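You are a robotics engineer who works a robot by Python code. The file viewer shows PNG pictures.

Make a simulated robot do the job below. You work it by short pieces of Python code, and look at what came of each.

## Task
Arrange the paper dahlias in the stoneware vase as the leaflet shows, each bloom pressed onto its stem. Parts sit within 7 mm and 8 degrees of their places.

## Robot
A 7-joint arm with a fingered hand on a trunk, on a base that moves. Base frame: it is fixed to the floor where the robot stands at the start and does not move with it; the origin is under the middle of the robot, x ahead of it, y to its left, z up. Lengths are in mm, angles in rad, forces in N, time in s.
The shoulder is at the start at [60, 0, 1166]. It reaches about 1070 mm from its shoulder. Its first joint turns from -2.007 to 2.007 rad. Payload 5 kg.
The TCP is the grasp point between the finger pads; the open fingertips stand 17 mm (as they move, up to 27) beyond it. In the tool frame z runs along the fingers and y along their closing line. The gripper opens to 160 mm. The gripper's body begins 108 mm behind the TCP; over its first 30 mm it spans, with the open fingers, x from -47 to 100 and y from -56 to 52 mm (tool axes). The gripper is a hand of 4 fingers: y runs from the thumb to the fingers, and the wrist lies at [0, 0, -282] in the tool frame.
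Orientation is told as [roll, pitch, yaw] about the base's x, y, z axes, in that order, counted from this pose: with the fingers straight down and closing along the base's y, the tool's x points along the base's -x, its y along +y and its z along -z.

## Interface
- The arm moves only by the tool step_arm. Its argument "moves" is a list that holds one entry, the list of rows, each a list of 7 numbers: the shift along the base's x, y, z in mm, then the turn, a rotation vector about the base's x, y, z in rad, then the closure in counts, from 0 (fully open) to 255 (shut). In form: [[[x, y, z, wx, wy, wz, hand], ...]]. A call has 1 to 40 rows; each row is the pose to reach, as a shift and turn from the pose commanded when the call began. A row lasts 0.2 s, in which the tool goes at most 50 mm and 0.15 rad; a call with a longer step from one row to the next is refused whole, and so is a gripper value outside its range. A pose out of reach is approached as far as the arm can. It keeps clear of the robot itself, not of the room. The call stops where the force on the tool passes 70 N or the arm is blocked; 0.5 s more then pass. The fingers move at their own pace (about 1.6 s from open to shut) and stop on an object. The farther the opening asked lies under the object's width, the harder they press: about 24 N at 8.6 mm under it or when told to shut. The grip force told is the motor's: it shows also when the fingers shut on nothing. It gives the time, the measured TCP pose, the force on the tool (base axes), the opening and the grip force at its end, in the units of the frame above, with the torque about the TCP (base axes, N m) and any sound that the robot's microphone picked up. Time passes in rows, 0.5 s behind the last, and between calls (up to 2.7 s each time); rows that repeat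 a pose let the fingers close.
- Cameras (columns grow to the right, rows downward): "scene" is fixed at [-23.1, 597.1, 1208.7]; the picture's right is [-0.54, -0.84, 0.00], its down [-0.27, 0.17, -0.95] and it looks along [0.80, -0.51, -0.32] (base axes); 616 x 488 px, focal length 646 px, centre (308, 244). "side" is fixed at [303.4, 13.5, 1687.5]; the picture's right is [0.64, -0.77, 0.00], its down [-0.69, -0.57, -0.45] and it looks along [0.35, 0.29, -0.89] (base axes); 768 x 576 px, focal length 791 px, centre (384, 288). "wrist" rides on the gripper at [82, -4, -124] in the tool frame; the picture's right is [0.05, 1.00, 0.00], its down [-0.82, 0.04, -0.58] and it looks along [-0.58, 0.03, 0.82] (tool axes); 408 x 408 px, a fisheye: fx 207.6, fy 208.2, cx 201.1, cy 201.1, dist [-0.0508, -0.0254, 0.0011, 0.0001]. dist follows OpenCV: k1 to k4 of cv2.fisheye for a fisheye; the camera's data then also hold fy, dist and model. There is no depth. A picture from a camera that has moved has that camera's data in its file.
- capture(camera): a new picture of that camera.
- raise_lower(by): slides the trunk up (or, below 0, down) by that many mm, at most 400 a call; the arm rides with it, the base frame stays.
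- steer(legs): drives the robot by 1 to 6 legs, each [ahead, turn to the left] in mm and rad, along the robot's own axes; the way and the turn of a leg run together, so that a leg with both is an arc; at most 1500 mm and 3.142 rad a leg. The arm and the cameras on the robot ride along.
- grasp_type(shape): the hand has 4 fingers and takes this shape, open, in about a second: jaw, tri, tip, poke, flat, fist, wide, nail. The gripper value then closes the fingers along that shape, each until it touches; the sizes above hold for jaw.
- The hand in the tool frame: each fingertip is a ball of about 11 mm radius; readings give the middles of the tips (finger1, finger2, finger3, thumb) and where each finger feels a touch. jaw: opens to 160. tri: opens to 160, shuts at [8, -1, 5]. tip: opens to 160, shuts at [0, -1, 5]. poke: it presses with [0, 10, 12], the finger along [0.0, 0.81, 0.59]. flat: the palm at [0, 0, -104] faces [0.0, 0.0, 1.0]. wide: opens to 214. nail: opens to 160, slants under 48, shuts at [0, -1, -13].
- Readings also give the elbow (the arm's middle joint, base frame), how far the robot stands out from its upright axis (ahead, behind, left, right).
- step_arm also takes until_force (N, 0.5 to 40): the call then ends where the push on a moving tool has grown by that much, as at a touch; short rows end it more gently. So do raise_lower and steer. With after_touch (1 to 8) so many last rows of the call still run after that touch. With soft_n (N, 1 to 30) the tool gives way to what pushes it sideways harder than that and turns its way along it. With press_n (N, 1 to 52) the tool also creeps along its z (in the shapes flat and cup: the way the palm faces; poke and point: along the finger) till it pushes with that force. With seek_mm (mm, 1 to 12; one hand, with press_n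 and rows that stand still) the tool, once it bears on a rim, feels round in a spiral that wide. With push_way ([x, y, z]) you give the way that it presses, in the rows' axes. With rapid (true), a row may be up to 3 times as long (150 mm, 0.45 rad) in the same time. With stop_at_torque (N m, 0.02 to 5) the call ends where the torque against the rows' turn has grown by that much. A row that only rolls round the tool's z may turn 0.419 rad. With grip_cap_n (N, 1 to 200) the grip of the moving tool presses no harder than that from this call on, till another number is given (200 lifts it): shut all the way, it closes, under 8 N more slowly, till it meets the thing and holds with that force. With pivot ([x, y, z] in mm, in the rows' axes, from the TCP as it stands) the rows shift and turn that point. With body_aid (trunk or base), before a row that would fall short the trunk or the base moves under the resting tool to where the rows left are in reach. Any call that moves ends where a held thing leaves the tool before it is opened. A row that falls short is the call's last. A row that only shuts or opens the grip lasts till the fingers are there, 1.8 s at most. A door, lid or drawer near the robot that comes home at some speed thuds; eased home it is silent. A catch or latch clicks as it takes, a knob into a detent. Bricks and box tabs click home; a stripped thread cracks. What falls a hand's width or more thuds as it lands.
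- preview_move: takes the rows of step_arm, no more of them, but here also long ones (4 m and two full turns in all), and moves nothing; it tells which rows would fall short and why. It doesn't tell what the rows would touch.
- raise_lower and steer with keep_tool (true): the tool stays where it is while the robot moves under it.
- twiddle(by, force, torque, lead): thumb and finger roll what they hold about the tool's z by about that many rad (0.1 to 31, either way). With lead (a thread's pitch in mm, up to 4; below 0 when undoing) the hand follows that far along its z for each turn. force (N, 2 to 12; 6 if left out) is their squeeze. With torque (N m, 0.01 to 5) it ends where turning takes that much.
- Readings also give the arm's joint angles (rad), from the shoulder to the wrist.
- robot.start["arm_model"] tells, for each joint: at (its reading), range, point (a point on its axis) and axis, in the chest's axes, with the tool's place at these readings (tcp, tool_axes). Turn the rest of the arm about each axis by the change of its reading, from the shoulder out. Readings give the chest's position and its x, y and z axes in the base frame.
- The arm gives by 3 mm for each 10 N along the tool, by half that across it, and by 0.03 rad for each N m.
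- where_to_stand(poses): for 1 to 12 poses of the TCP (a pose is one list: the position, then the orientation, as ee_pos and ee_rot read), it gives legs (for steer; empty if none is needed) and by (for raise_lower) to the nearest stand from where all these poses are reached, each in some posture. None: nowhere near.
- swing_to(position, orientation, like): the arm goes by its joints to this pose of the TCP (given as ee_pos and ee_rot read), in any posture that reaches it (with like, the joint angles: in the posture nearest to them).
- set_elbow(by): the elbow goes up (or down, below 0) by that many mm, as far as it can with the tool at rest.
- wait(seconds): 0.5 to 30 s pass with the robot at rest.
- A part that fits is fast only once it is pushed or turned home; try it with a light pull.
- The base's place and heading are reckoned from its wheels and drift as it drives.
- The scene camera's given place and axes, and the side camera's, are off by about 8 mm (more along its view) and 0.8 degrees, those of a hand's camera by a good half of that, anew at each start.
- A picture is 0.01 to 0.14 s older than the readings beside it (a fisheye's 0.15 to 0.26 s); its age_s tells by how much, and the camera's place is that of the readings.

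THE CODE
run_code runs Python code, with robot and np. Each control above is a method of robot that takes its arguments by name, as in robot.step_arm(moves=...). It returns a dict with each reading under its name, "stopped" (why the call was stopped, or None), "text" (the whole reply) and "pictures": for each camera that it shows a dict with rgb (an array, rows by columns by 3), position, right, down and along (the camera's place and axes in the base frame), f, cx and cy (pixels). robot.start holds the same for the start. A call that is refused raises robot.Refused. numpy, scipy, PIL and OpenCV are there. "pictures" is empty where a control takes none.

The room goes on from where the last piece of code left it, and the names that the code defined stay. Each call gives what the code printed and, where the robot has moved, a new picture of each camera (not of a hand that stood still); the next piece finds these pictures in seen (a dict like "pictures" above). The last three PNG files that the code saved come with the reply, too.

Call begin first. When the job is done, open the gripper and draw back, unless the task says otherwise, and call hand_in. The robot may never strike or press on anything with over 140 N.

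Request:
begin()

```text
The code runs in /workdir/runs/start0.
time_s: 0.0
ee_pos: [530.9, -121.8, 1059.3]
ee_rot: [0.0, 0.0, 0.001]
force: [-0.3, -0.6, -0.7]
torque: [-0.02, 0.03, 0.02]
finger_gap: 160.4
grasp_force: 0.0
shape: jaw
fingertips: [[30.4, 89.7, 6.4], [-0.1, 89.6, 7.4], [-30.0, 89.3, 7.1], [-0.1, -91.9, 4.4]]
joint angles: [0.131, 0.267, -0.141, 1.902, -0.267, 1.143, -2.173]
elbow: [197.2, -23.7, 1528.4]
trunk travel left (down, up): [-775.0, 215.0]
robot x, y, heading: [2.4, 1.8, -0.001]
stands out: [596.0, 302.0, 345.0, 345.0]
chest position: [0.7, -0.7, 1165.9]
chest axes: [[1.0, 0.0, 0.0], [0.0, 1.0, 0.0], [0.0, 0.0, 1.0]]
at 0 s; pictures: scene, wrist, side
```

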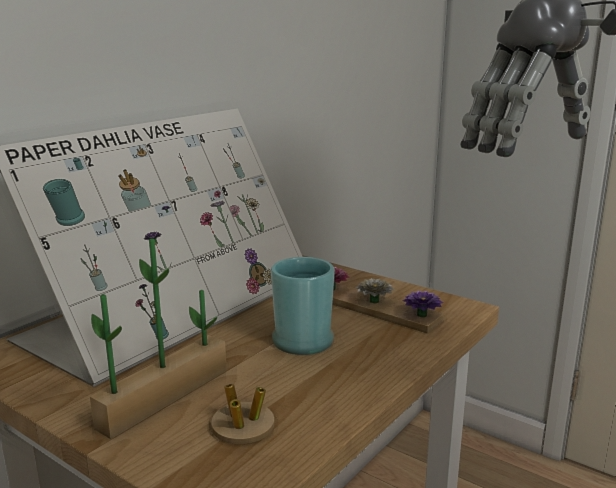

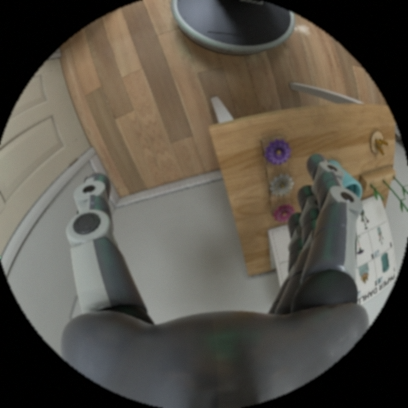

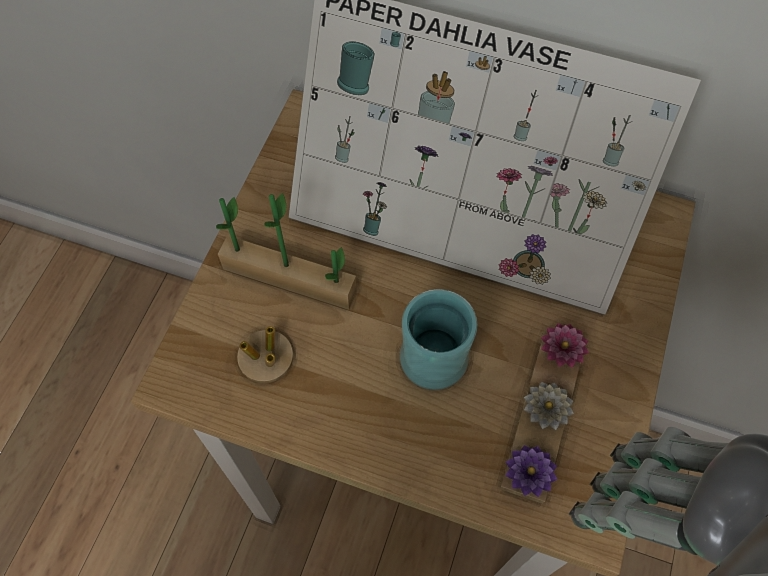

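```python
from PIL import Image
import cv2, json
st=robot.start
print(st.keys())
for k,v in st['pictures'].items():
    print(k,{a:(b if a!='rgb' else b.shape) for a,b in v.items()})
print(st['arm_model'])
def crop(img,box,s,name):
    im=Image.fromarray(img).crop(box)
    im=im.resize((int(im.width*s),int(im.height*s)),Image.LANCZOS)
    im.save(name)
crop(st['pictures']['side']['rgb'],(280,0,710,320),3.5,'a.png')
crop(st['pictures']['scene']['rgb'],(0,100,320,400),4,'b.png')
crop(st['pictures']['side']['rgb'],(200,180,620,520),3.5,'c.png')
```

```text
dict_keys(['stopped', 'text', 'time_s', 'ee_pos', 'ee_rot', 'force', 'torque', 'finger_gap', 'grasp_force', 'shape', 'fingertips', 'joint angles', 'elbow', 'trunk travel left (down, up)', 'robot x, y, heading', 'stands out', 'chest position', 'chest axes', 'pictures', 'arm_model'])
scene {'position': array([ -23.1,  597.1, 1208.7]), 'right': array([-0.5417, -0.8406,  0.    ]), 'down': array([-0.266 ,  0.1714, -0.9486]), 'along': array([ 0.7974, -0.5139, -0.3165]), 'f': 645.7, 'cx': 308.0, 'cy': 244.0, 'age_s': 0.043, 'rgb': (488, 616, 3)}
wrist {'position': array([ 449.2, -125. , 1184.6]), 'right': array([-5.190e-02,  9.987e-01,  5.000e-04]), 'down': array([0.8158, 0.0421, 0.5767]), 'along': array([ 0.576 ,  0.0304, -0.8169]), 'f': 207.6, 'cx': 201.1, 'cy': 201.1, 'fy': 208.2, 'dist': array([-0.0508, -0.0254,  0.0011,  0.0001]), 'model': 'fisheye', 'age_s': 0.183, 'rgb': (408, 408, 3)}
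side {'position': array([ 303.4,   13.5, 1687.5]), 'right': array([ 0.6372, -0.7707,  0.    ]), 'down': array([-0.6878, -0.5687, -0.4512]), 'along': array([ 0.3477,  0.2875, -0.8924]), 'f': 791.3, 'cx': 384.0, 'cy': 288.0, 'age_s': 0.045, 'rgb': (576, 768, 3)}
{'at': [0.1302, 0.26616, -0.14067, 1.90276, -0.26686, 1.14389, -2.17311], 'range': [[-1.95477, 1.95477], [-0.31416, 2.70526], [-2.56563, 2.56563], [0.03491, 2.56563], [-2.86234, 2.86234], [-2.86234, 2.86234], [-3.00197, 3.00197]], 'point': [[60.0, 0.0, -99.9], [59.9, 0.0, 0.1], [90.2, -4.0, 112.0], [197.6, -23.6, 363.0], [319.1, -58.2, 325.2], [531.1, -121.6, 175.3], [531.1, -121.6, 105.3]], 'axis': [[0.0, 0.0, -1.0], [0.1298, 0.9915, 0.0], [0.2608, -0.0342, 0.9648], [0.2626, 0.9642, -0.0368], [0.7933, -0.2374, -0.5607], [0.4906, 0.7136, -0.5001], [0.0, 0.0, -1.0]], 'slides': [False, False, False, False, False, False, False], 'tcp': [531.2, -121.6, -106.4], 'tool_axes': [[-1.0, 0.0001, 0.0], [0.0001, 1.0, 0.0], [0.0, 0.0, -1.0]]}
at 0 s; pictures: a.png, b.png, c.png
```

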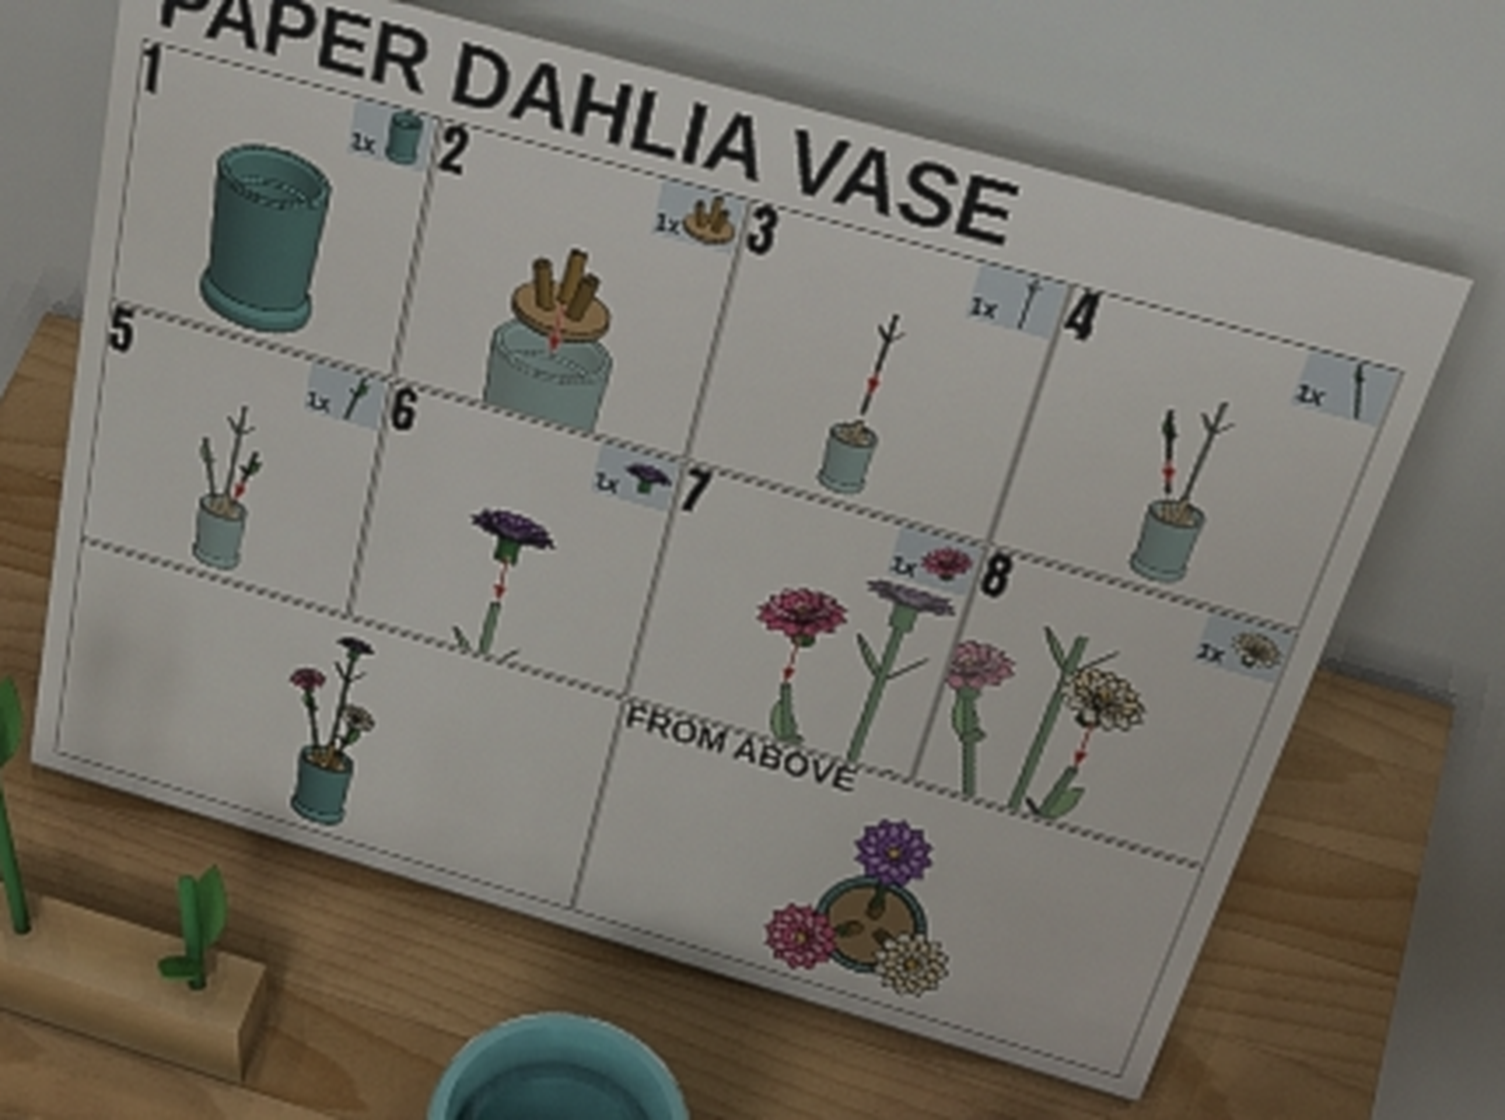

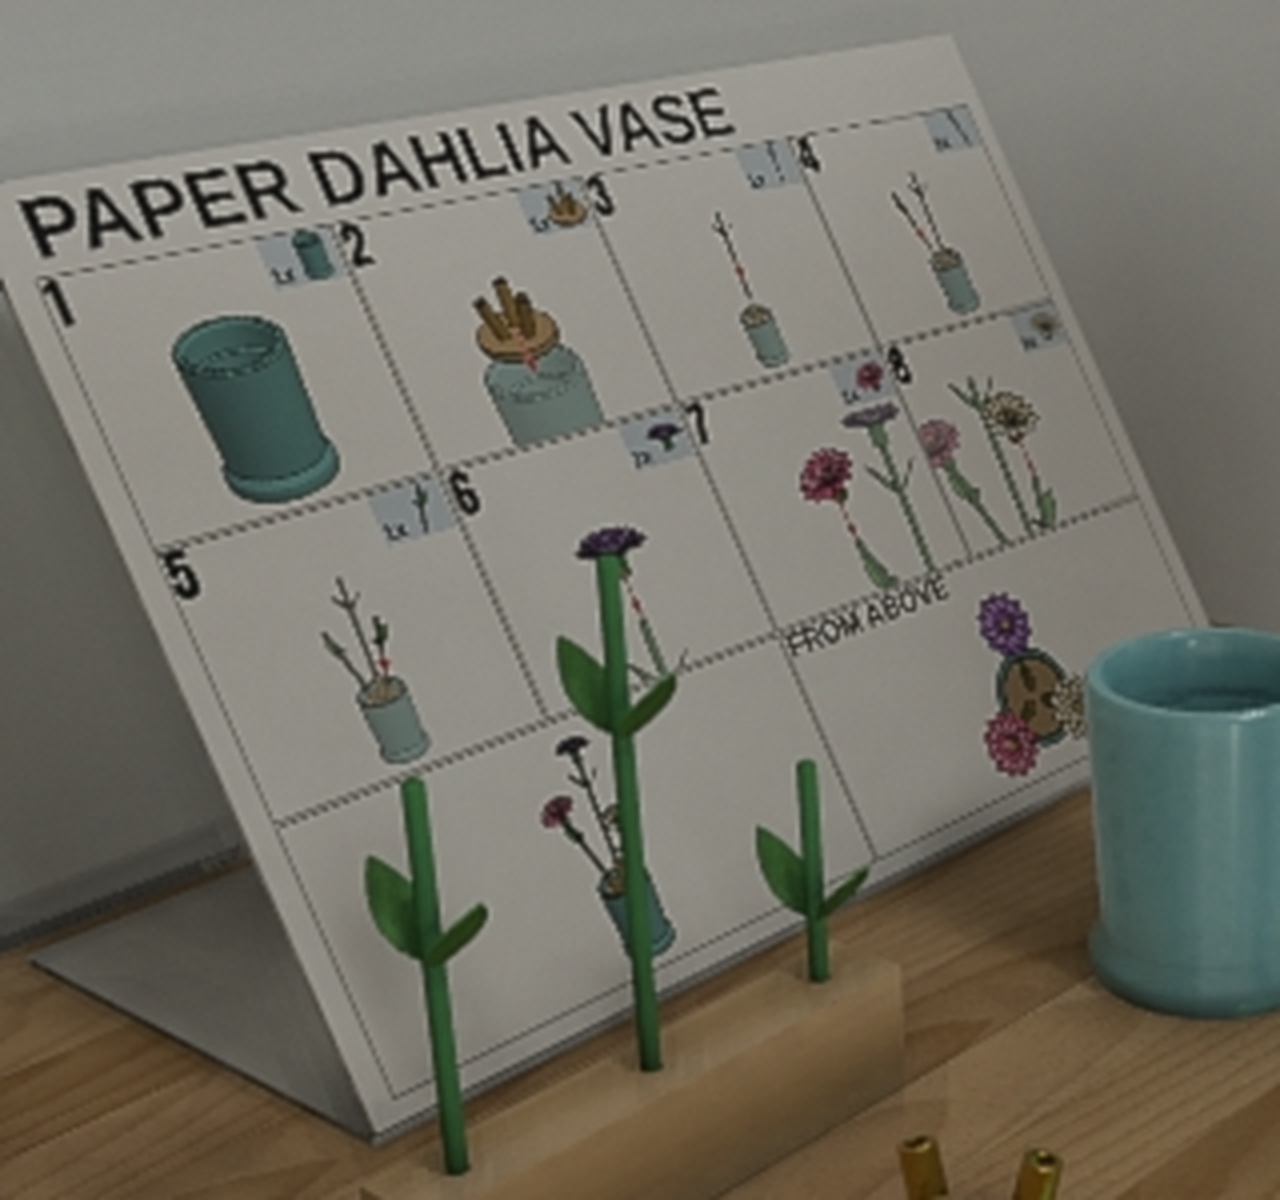

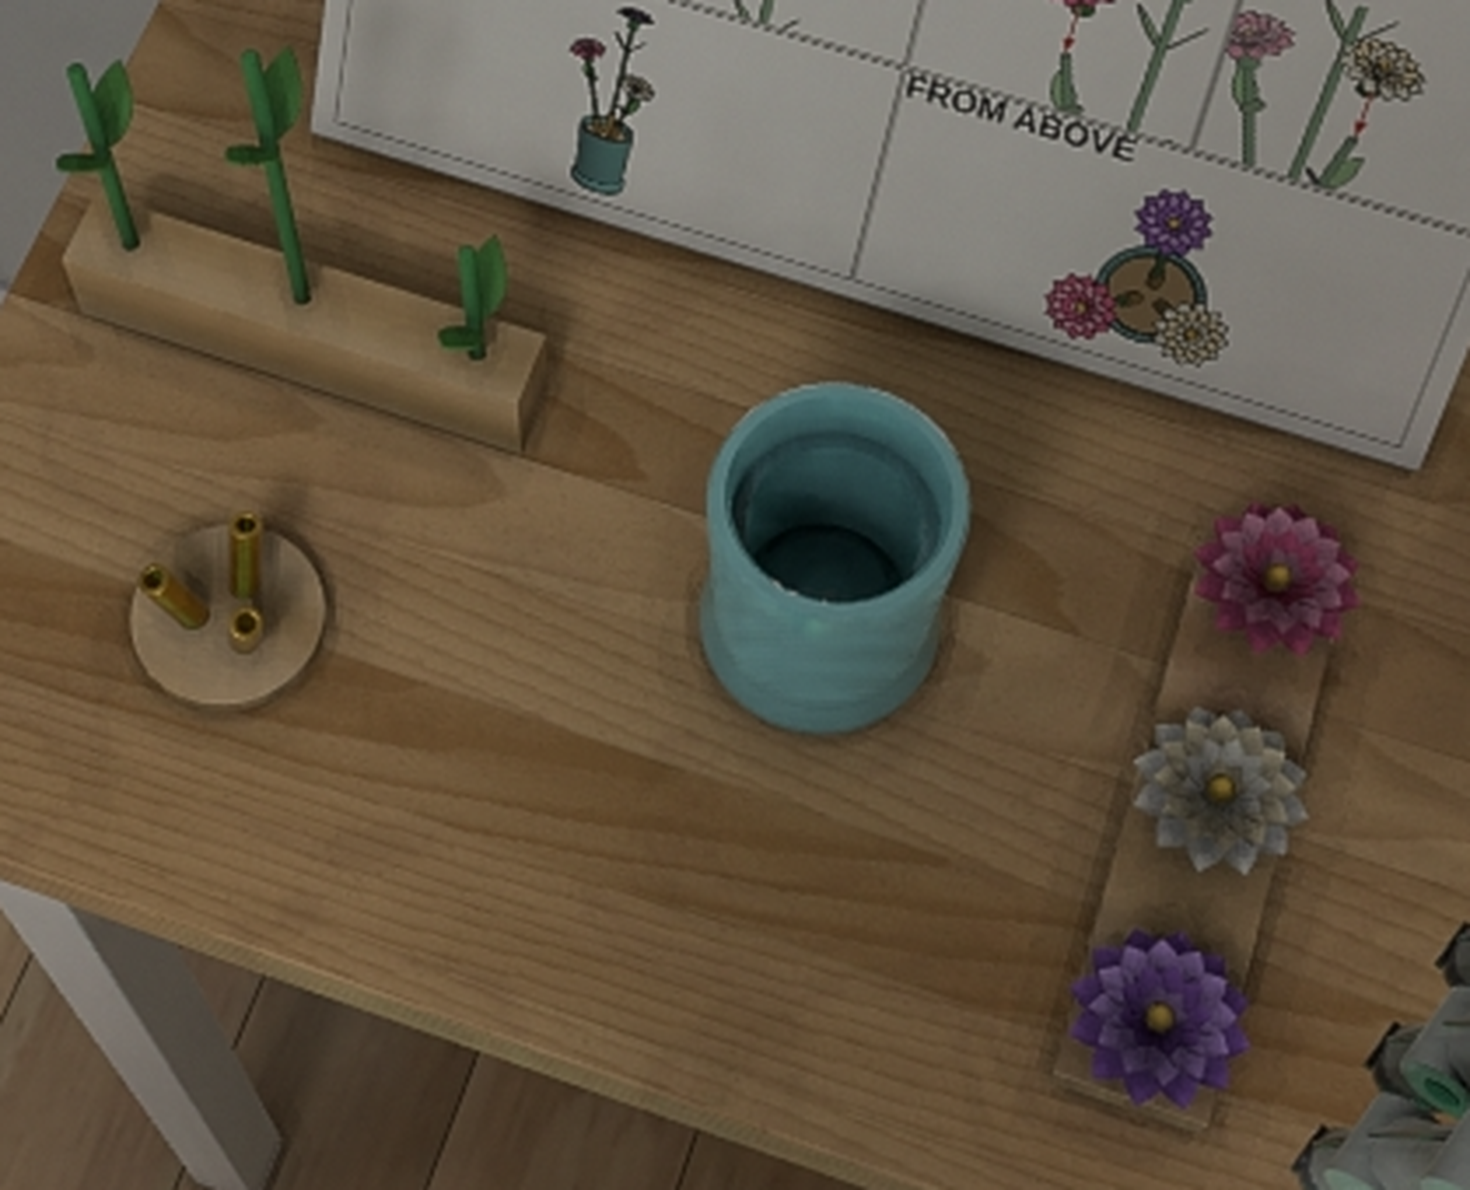

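```python
from scipy.spatial.transform import Rotation as Rot
from scipy.optimize import least_squares
np.set_printoptions(precision=2,suppress=True,linewidth=150)
def camR(c): return np.array([c['right'],c['down'],c['along']],float)
def proj(c,P):
    P=np.asarray(P,float); q=(P-np.asarray(c['position']))@camR(c).T
    if c.get('model')=='fisheye':
        r=np.hypot(q[...,0],q[...,1]); th=np.arctan2(r,q[...,2]); k=c['dist']
        td=th*(1+k[0]*th**2+k[1]*th**4+k[2]*th**6+k[3]*th**8)
        s=td/np.maximum(r,1e-9)
        return np.stack([c['cx']+c['f']*q[...,0]*s,c['cy']+c['fy']*q[...,1]*s],-1)
    return np.stack([c['cx']+c['f']*q[...,0]/q[...,2],c['cy']+c['f']*q[...,1]/q[...,2]],-1)
def ray(c,uv):
    u,v=uv
    if c.get('model')=='fisheye':
        x=(u-c['cx'])/c['f']; y=(v-c['cy'])/c['fy']; td=np.hypot(x,y); k=c['dist']; th=td
        for i in range(30):
            f=th*(1+k[0]*th**2+k[1]*th**4+k[2]*th**6+k[3]*th**8)-td
            df=1+3*k[0]*th**2+5*k[1]*th**4+7*k[2]*th**6+9*k[3]*th**8
            th-=f/df
        d=np.array([np.sin(th)*x/max(td,1e-9),np.sin(th)*y/max(td,1e-9),np.cos(th)])
    else:
        d=np.array([(u-c['cx'])/c['f'],(v-c['cy'])/c['f'],1.]); d/=np.linalg.norm(d)
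    return np.asarray(c['position'],float), camR(c).T@d
def tri(obs):
    A=np.zeros((3,3)); b=np.zeros(3)
    for c,uv in obs:
        o,d=ray(c,uv); M=np.eye(3)-np.outer(d,d); A+=M; b+=M@o
    P=np.linalg.solve(A,b)
    return P,[np.round(proj(c,P)-np.array(uv),1) for c,uv in obs]
def onz(c,uv,z):
    o,d=ray(c,uv); return o+d*(z-o[2])/d[2]
P0=st['pictures']; S=P0['scene']; D=P0['side']
def zoom(img,box,s,name,grid=10,marks=None):
    from PIL import ImageDraw
    x0,y0,x1,y1=box
    im=Image.fromarray(img).crop(box).resize((int((x1-x0)*s),int((y1-y0)*s)),Image.BICUBIC)
    d=ImageDraw.Draw(im)
    if grid:
        for x in range((x0//grid+1)*grid,x1,grid):
            X=(x-x0+.5)*s; d.line([X,0,X,8],fill=(255,255,0)); d.text((X+2,8),str(x),fill=(255,255,0))
        for y in range((y0//grid+1)*grid,y1,grid):
            Y=(y-y0+.5)*s; d.line([0,Y,8,Y],fill=(255,255,0)); d.text((10,Y-5),str(y),fill=(255,255,0))
    if marks is not None:
        for m in marks:
            X=(m[0]-x0+.5)*s;Y=(m[1]-y0+.5)*s
            d.ellipse([X-2,Y-2,X+2,Y+2],outline=(255,0,0))
    if name: im.save(name)
    return im
pts={'stemM top':((103,296),(222,200)),'stemL top':((152,240),(272,196)),'stemS top':((201,291),(334,251)),
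'stemM bot':((114,392),(237,250)),'stemL bot':((162,366),(286,265)),'stemS bot':((205,344),(337,281)),
'vase top':((303,267),(439,321)),'purple':((423,297),(531,471)),'white':((375,284),(549,405)),
'tubeA':((229,386),(243.5,345)),'tubeB':((261,389),(270,358)),'tubeC':((234,402),(270,330)),
'tubeA2':((229,386),(270,330)),'tubeC2':((234,402),(243.5,345)),
'table corner':((499,307),(621,570))}
for k,(a,b) in pts.items(): print(k,*tri([(S,a),(D,b)]))
zoom(S['rgb'],(195,370,290,455),12,'a.png')
zoom(D['rgb'],(225,315,305,395),12,'b.png')
zoom(S['rgb'],(260,245,450,360),7,'c.png')
```

```text
stemM top [556.77 452.06 966.22] [array([2.8, 1.6]), array([-0.8, -2.6])]
stemL top [ 579.52  392.39 1005.29] [array([2.7, 1.6]), array([-0.9, -2.9])]
stemS top [601.91 332.89 928.39] [array([3. , 1.6]), array([-0.7, -3.3])]
stemM bot [554.49 451.2  862.6 ] [array([3.6, 1.8]), array([-0.8, -3.2])]
stemL bot [577.15 392.07 863.11] [array([3.7, 1.9]), array([-0.8, -3.6])]
stemS bot [600.06 331.6  862.53] [array([3.6, 1.8]), array([-0.7, -3.8])]
vase top [610.07 192.17 926.07] [array([2.9, 1.4]), array([-0.5, -3.7])]
purple [562.41  28.2  864.26] [array([4.8, 1.6]), array([-0.3, -6.5])]
white [633.68  54.29 864.46] [array([4.2, 1.7]), array([-0.5, -5.8])]
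tubeA [472.11 357.74 877.84] [array([9.5, 4.3]), array([-1.4, -8.9])]
tubeB [479.02 325.01 863.02] [array([4. , 1.8]), array([-0.4, -3.9])]
tubeC [503.45 349.9  846.63] [array([-1.6, -0.8]), array([0.2, 1.6])]
tubeA2 [503.93 348.83 861.77] [array([3.6, 1.7]), array([-0.5, -3.5])]
tubeC2 [471.37 358.88 863.5 ] [array([4.3, 2. ]), array([-0.5, -4. ])]
table corner [ 546.94 -104.17  824.67] [array([2.5, 0.7]), array([ 0. , -3.7])]
at 0 s; pictures: a.png, b.png, c.png
```

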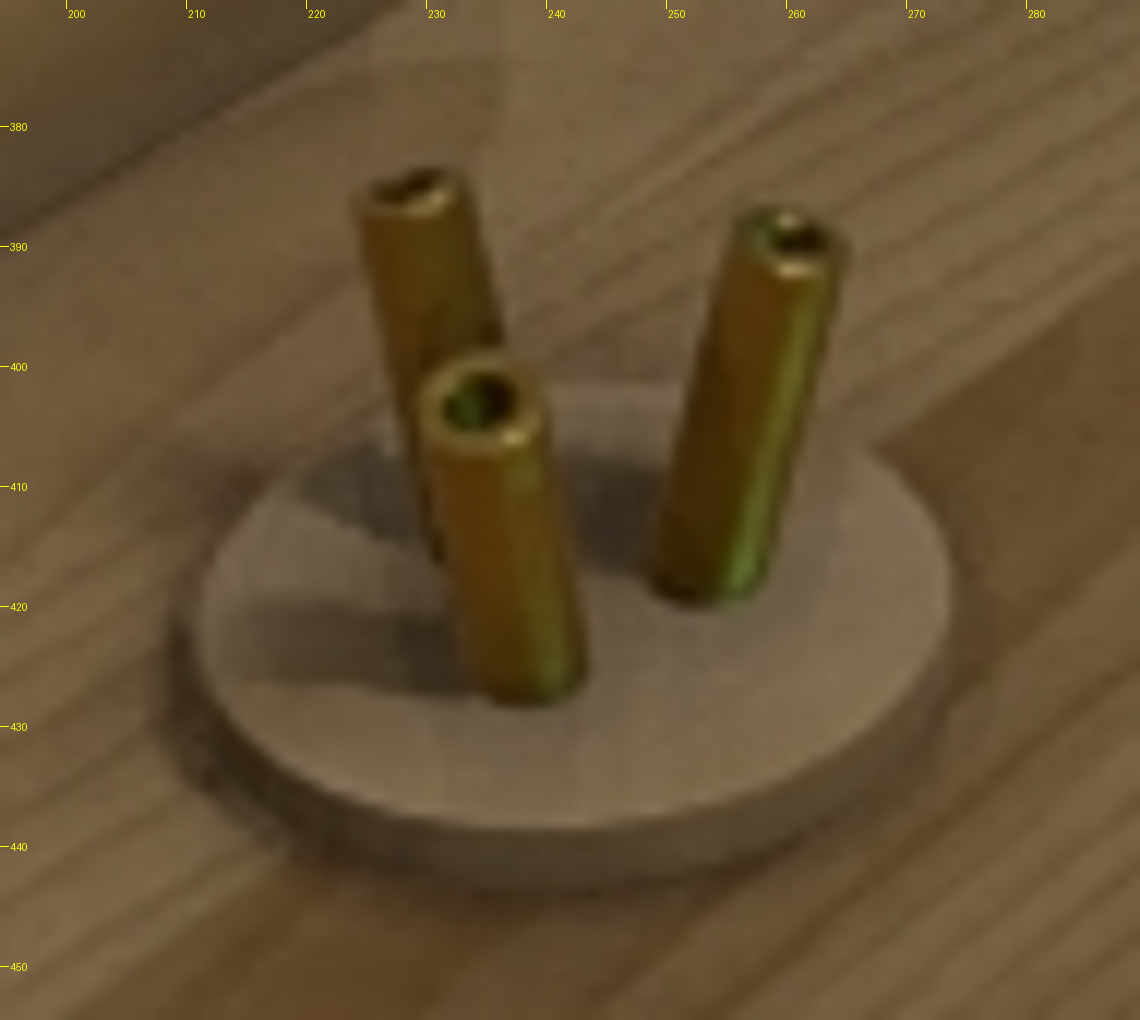

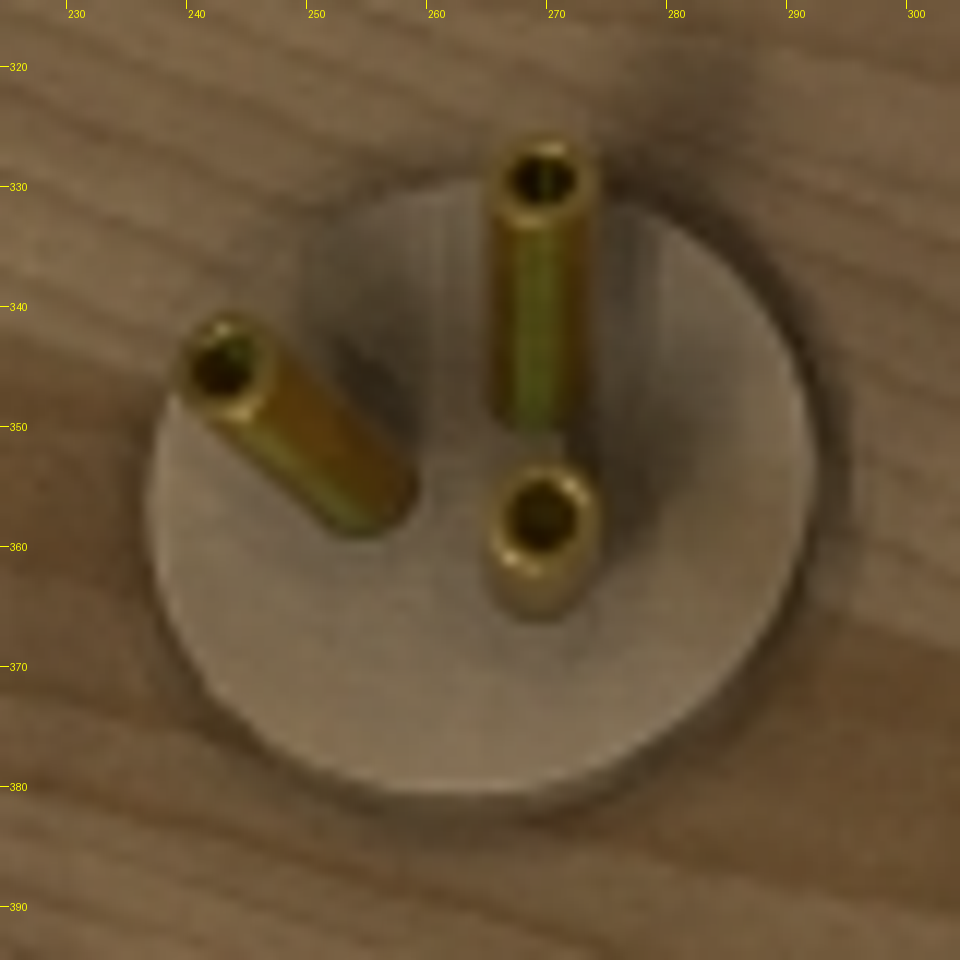

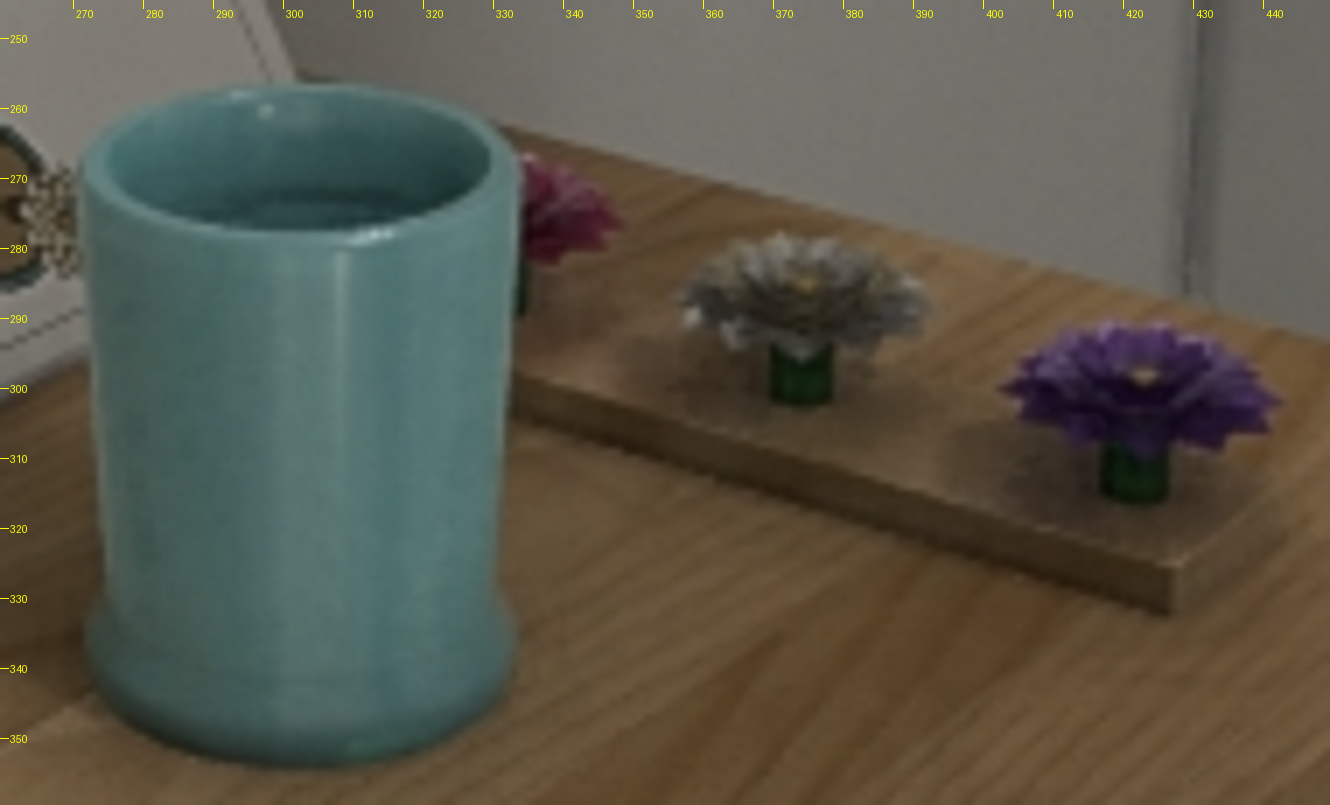

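```python
for k,(a,b) in {'BL':((93,384),(289.5,217)),'TR':((237.5,108.5),(700.5,80)),'in TL':((9.5,169.5),(321,11)),'in TR':((241.5,126),(680.5,106)),'in BL':((98,374.5),(296,214.5)),'mid':((218.5,315),(443.5,259.5))}.items():
    print(k,*tri([(S,a),(D,b)]))
src=np.float32([[321,11],[680.5,106],[600.5,307.5],[296,214.5]])
W,H=1600,1150
dst=np.float32([[0,0],[W,0],[W,H],[0,H]])
Hm=cv2.getPerspectiveTransform(src,dst)
out=cv2.warpPerspective(D['rgb'],Hm,(W,H),flags=cv2.INTER_CUBIC)
Image.fromarray(np.clip(out*1.5,0,255).astype(np.uint8)).save('a.png')
```

```text
BL [642.27 451.63 828.04] [array([3.1, 1.6]), array([-0.8, -2.9])]
TR [ 920.04  118.37 1083.91] [array([3., 2.]), array([-1.2, -5.6])]
in TL [ 768.58  488.68 1054.81] [array([2.1, 1.5]), array([-1. , -2.4])]
in TR [ 902.67  121.14 1058.43] [array([3. , 1.9]), array([-1.1, -5.3])]
in BL [647.34 444.   835.34] [array([3. , 1.6]), array([-0.8, -2.9])]
mid [715.77 260.6  836.27] [array([3.4, 1.7]), array([-0.7, -4.1])]
at 0 s; pictures: a.png
```

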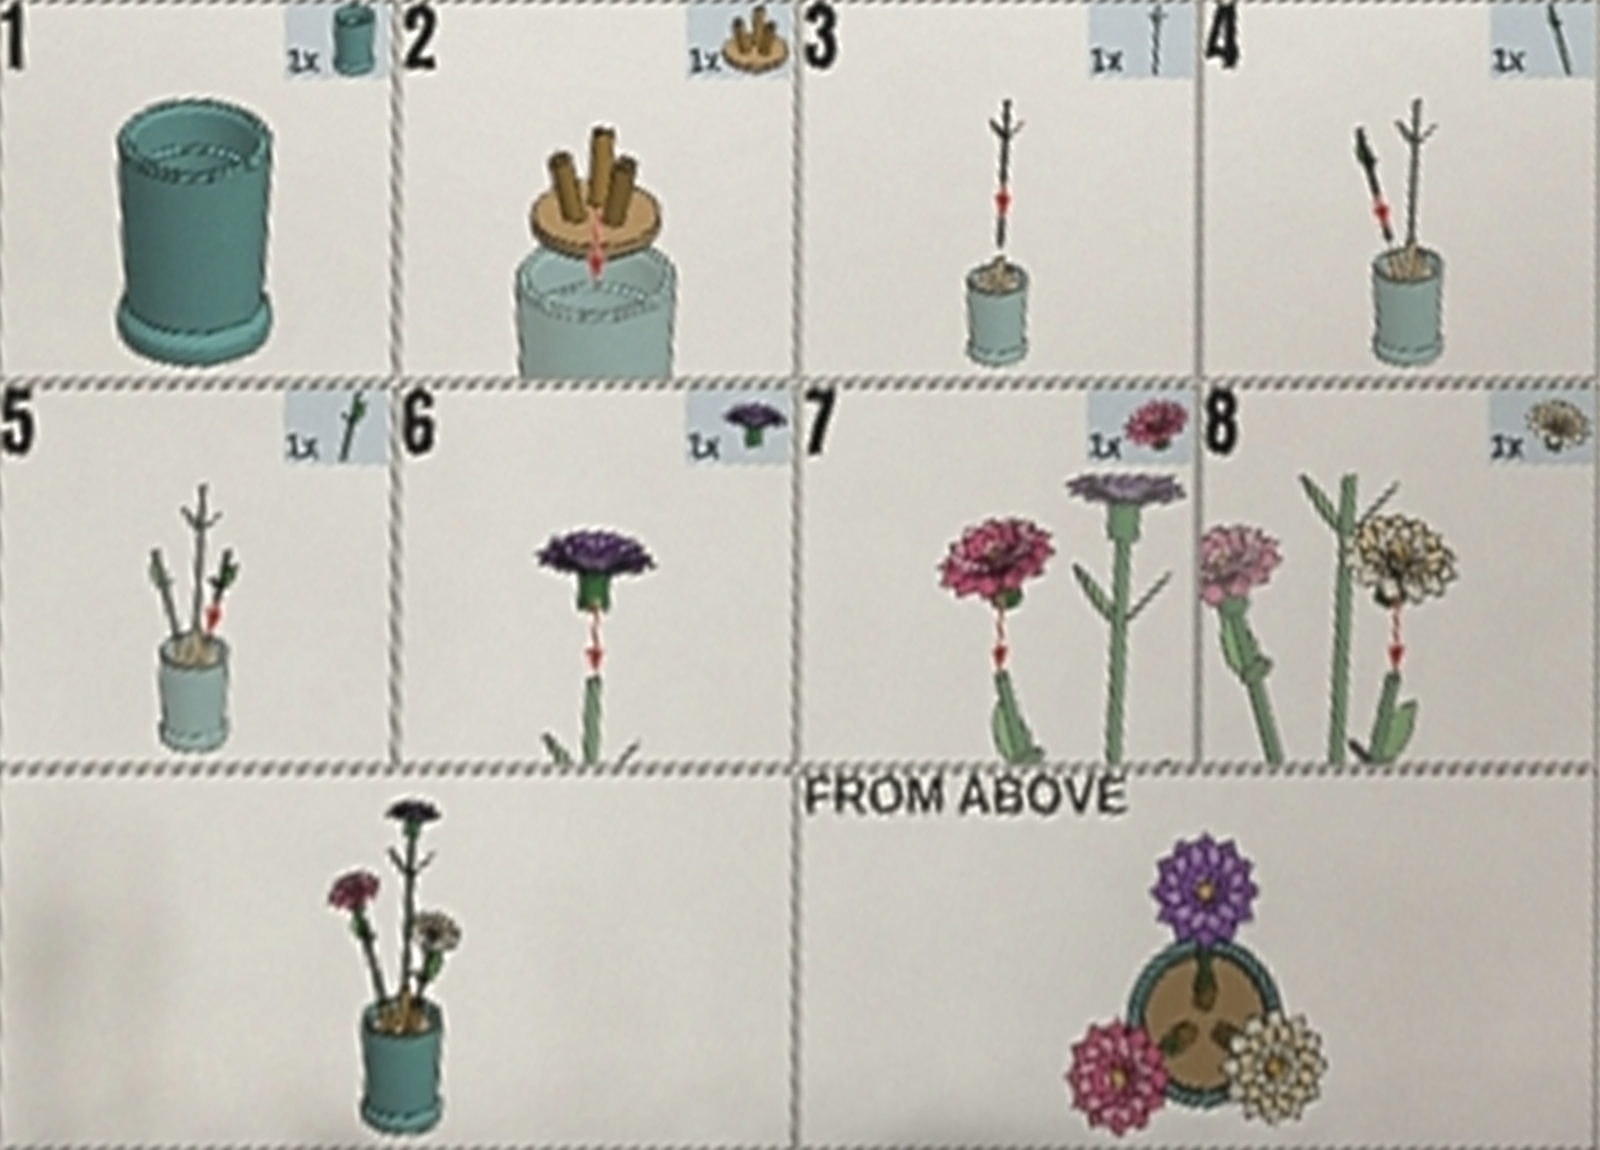

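```python
R0=np.diag([-1.,1,-1])
def rpy2R(r): return Rot.from_euler('xyz',r).as_matrix()@R0
def R2rpy(R): return Rot.from_matrix(R@R0).as_euler('xyz')
class G: pass
g=G(); g.last=st; g.hand=0; g.shots=[]
def pose(r=None):
    r=r or g.last
    return np.array(r['ee_pos'],float),rpy2R(r['ee_rot'])
def brief(r):
    print('t',r['time_s'],'pos',r['ee_pos'],'rot',r['ee_rot'],'F',r['force'],'T',r['torque'],'gap',r['finger_gap'],'gf',r['grasp_force'],'stop',r['stopped'])
def step(rows,quiet=False,**kw):
    r=robot.step_arm(moves=[[list(map(float,x)) for x in rows]],**kw); g.last=r; g.hand=rows[-1][6]
    if not quiet: brief(r)
    return r
def mkrows(dp,rv,hand,smm=30,srad=0.1,hold=0):
    dp=np.asarray(dp,float); rv=np.asarray(rv,float)
    n=max(1,int(np.ceil(max(np.linalg.norm(dp)/smm,np.linalg.norm(rv)/srad))))
    rows=[[*(dp*i/n),*(rv*i/n),hand] for i in range(1,n+1)]
    return rows+[rows[-1]]*hold
def rel(dp,rv=(0,0,0),hand=None,smm=30,srad=0.1,hold=0,quiet=False,**kw):
    return step(mkrows(dp,rv,g.hand if hand is None else hand,smm,srad,hold),quiet=quiet,**kw)
def delta(p,R):
    p0,Rc=pose(); return np.asarray(p,float)-p0,Rot.from_matrix(R@Rc.T).as_rotvec()
def goto(p,R,**kw):
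    dp,rv=delta(p,R); return rel(dp,rv,**kw)
def prev(p,R):
    dp,rv=delta(p,R); r=robot.preview_move(moves=[[list(map(float,x)) for x in mkrows(dp,rv,g.hand,45,0.14)]]); print(r['text']); return r
def grip(h,**kw): return step([[0,0,0,0,0,0,h]]*2,**kw)
def Ryaw(deg): return rpy2R([0,0,np.radians(deg)])
def shot(cams=('wrist','scene','side')):
    d={'r':g.last}
    for c in cams:
        r=robot.capture(camera=c); d[c]=r['pictures'][c]
    g.shots.append(d); return d
r=robot.grasp_type(shape='tip'); g.last=r; print(r['text'])
tipdata={}
for h in (0,100,150,180,210,240,255):
    r=grip(h,quiet=True); print(h,r['finger_gap'],r['grasp_force'],r['fingertips']); 
    d=shot(); tipdata[h]=d
print(r['text'])
ims=[np.hstack([tipdata[h]['wrist']['rgb'] for h in hs]) for hs in ((0,100,150),(180,210,255))]
Image.fromarray(np.vstack(ims)).save('a.png')
zoom(tipdata[255]['scene']['rgb'],(416,0,616,200),5,'b.png')
```

```text
time_s: 0.9
ee_pos: [530.9, -121.8, 1059.4]
ee_rot: [0.0, 0.0, 0.001]
force: [-0.4, -0.1, -0.4]
torque: [0.01, -0.03, 0.01]
finger_gap: 160.4
grasp_force: 0.2
shape: tip
fingertips: [[30.1, 123.1, -13.9], [-0.1, 89.6, 7.4], [-29.8, 122.8, -14.2], [0.1, -93.4, 4.3]]
joint angles: [0.131, 0.265, -0.141, 1.902, -0.267, 1.143, -2.173]
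elbow: [197.2, -23.7, 1528.4]
trunk travel left (down, up): [-775.0, 215.0]
robot x, y, heading: [2.4, 1.8, -0.001]
stands out: [596.0, 302.0, 345.0, 345.0]
chest position: [0.7, -0.7, 1165.9]
chest axes: [[1.0, 0.0, -0.0001], [0.0, 1.0, 0.0], [0.0001, 0.0, 1.0]]
0 160.4 0.0 [[30.7, 125.3, -14.9], [-0.1, 89.6, 7.4], [-29.7, 125.0, -14.4], [0.1, -93.4, 4.3]]
100 95.8 0.1 [[29.9, 124.2, -14.9], [-0.2, 59.0, 5.6], [-30.6, 123.6, -14.7], [-0.2, -61.6, 4.3]]
150 65.6 0.1 [[30.1, 124.7, -13.6], [0.5, 43.1, 6.2], [-29.3, 123.8, -14.1], [0.3, -46.0, 4.3]]
180 46.4 0.1 [[29.7, 122.2, -11.3], [-0.4, 33.2, 6.6], [-29.9, 121.5, -11.6], [0.0, -35.4, 3.2]]
210 29.1 0.0 [[30.2, 123.4, -13.0], [0.3, 24.2, 5.9], [-30.1, 122.8, -12.5], [0.0, -25.6, 4.0]]
240 9.4 0.2 [[29.9, 120.5, -11.6], [-0.5, 14.6, 5.7], [-29.9, 121.9, -11.3], [-0.1, -16.6, 4.6]]
255 0.0 24.1 [[29.6, 114.3, -6.1], [0.3, 7.3, 4.7], [-29.0, 108.2, -1.4], [0.3, -9.4, 3.0]]
time_s: 10.7
ee_pos: [530.9, -121.8, 1059.3]
ee_rot: [0.0, 0.0, 0.001]
force: [1.4, 0.5, -0.3]
mean force: [-0.14, 0.22, 0.13]
torque: [0.02, 0.01, 0.02]
finger_gap: 0.0
grasp_force: 24.1
shape: tip
fingertips: [[29.6, 114.3, -6.1], [0.3, 7.3, 4.7], [-29.0, 108.2, -1.4], [0.3, -9.4, 3.0]]
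joint angles: [0.131, 0.267, -0.141, 1.902, -0.267, 1.143, -2.173]
elbow: [197.2, -23.7, 1528.4]
joints allow a turn about the tool's z of: [6.283, -0.873]
trunk travel left (down, up): [-775.0, 215.0]
robot x, y, heading: [2.4, 1.8, -0.001]
stands out: [596.0, 302.0, 345.0, 345.0]
chest position: [0.7, -0.7, 1165.9]
chest axes: [[1.0, 0.0, -0.0001], [0.0, 1.0, 0.0], [0.0001, 0.0, 1.0]]
at 11 s; pictures: scene, wrist, side, a.png, b.png
```

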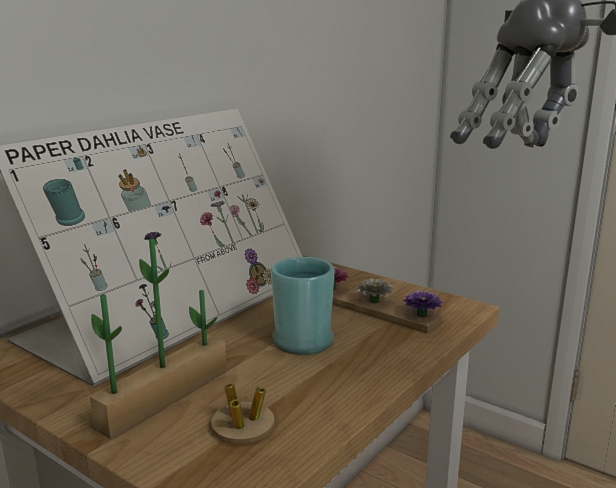

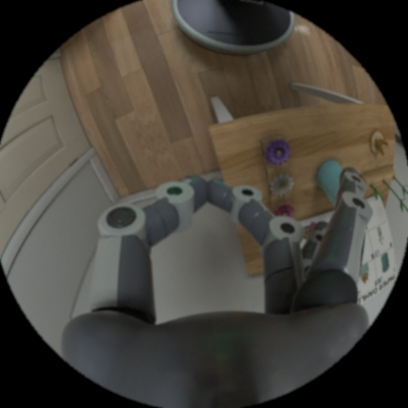

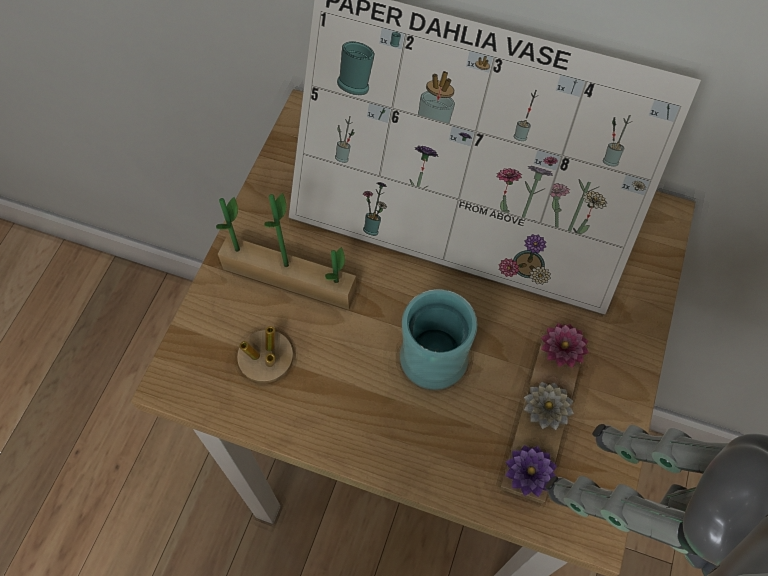

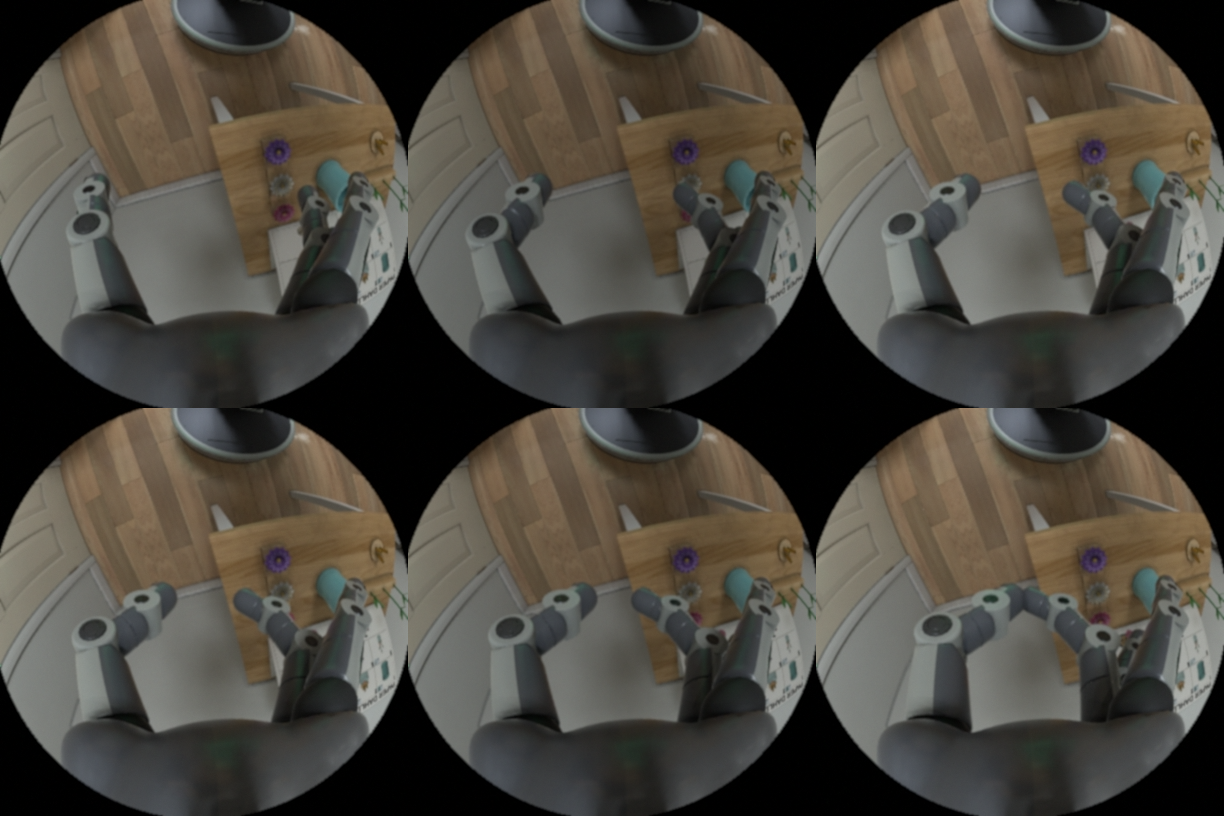

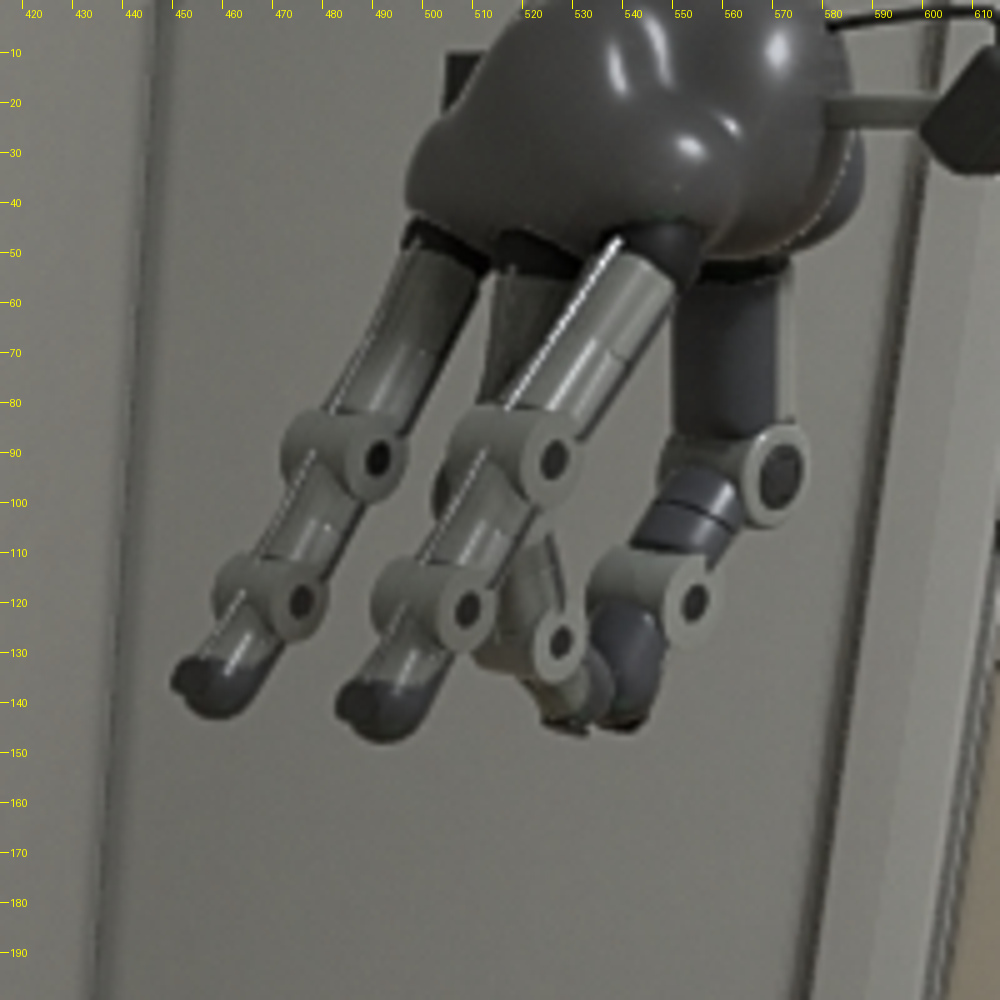

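```python
shapedata={}
for sh in ('tri','jaw'):
    grip(100,quiet=True)
    r=robot.grasp_type(shape=sh); g.last=r; g.hand=0
    for h in (150,190,240):
        r=grip(h,quiet=True); print(sh,h,r['finger_gap'],r['grasp_force'],r['fingertips'])
        shapedata[sh,h]=shot()
ims=[np.hstack([shapedata[sh,h]['wrist']['rgb'] for h in (150,190,240)]) for sh in ('tri','jaw')]
Image.fromarray(np.vstack(ims)).save('a.png')
print(shapedata['jaw',240]['wrist']['position'])
```

```text
tri 150 65.1 0.1 [[29.5, 43.1, 5.9], [-0.6, 42.6, 6.2], [-30.4, 124.8, -14.1], [-0.4, -44.9, 4.0]]
tri 190 39.4 0.1 [[30.0, 30.2, 5.9], [0.2, 30.8, 6.4], [-30.4, 124.8, -14.1], [0.8, -32.0, 4.5]]
tri 240 9.2 0.0 [[30.2, 16.5, 6.7], [0.3, 14.7, 6.0], [-29.6, 121.9, -12.6], [0.3, -16.6, 4.1]]
jaw 150 65.4 0.1 [[30.8, 43.2, 6.2], [-0.3, 42.8, 6.5], [-29.7, 42.9, 6.0], [-0.3, -45.8, 4.3]]
jaw 190 41.3 0.1 [[29.6, 31.1, 5.9], [-0.6, 30.9, 6.1], [-30.0, 29.8, 6.0], [-0.4, -31.6, 4.1]]
jaw 240 9.0 0.1 [[30.3, 15.0, 6.3], [0.0, 14.9, 6.6], [-29.2, 15.1, 7.2], [-0.1, -17.1, 3.4]]
[ 449.2 -125.  1184.6]
at 27 s; pictures: scene, wrist, side, a.png
```

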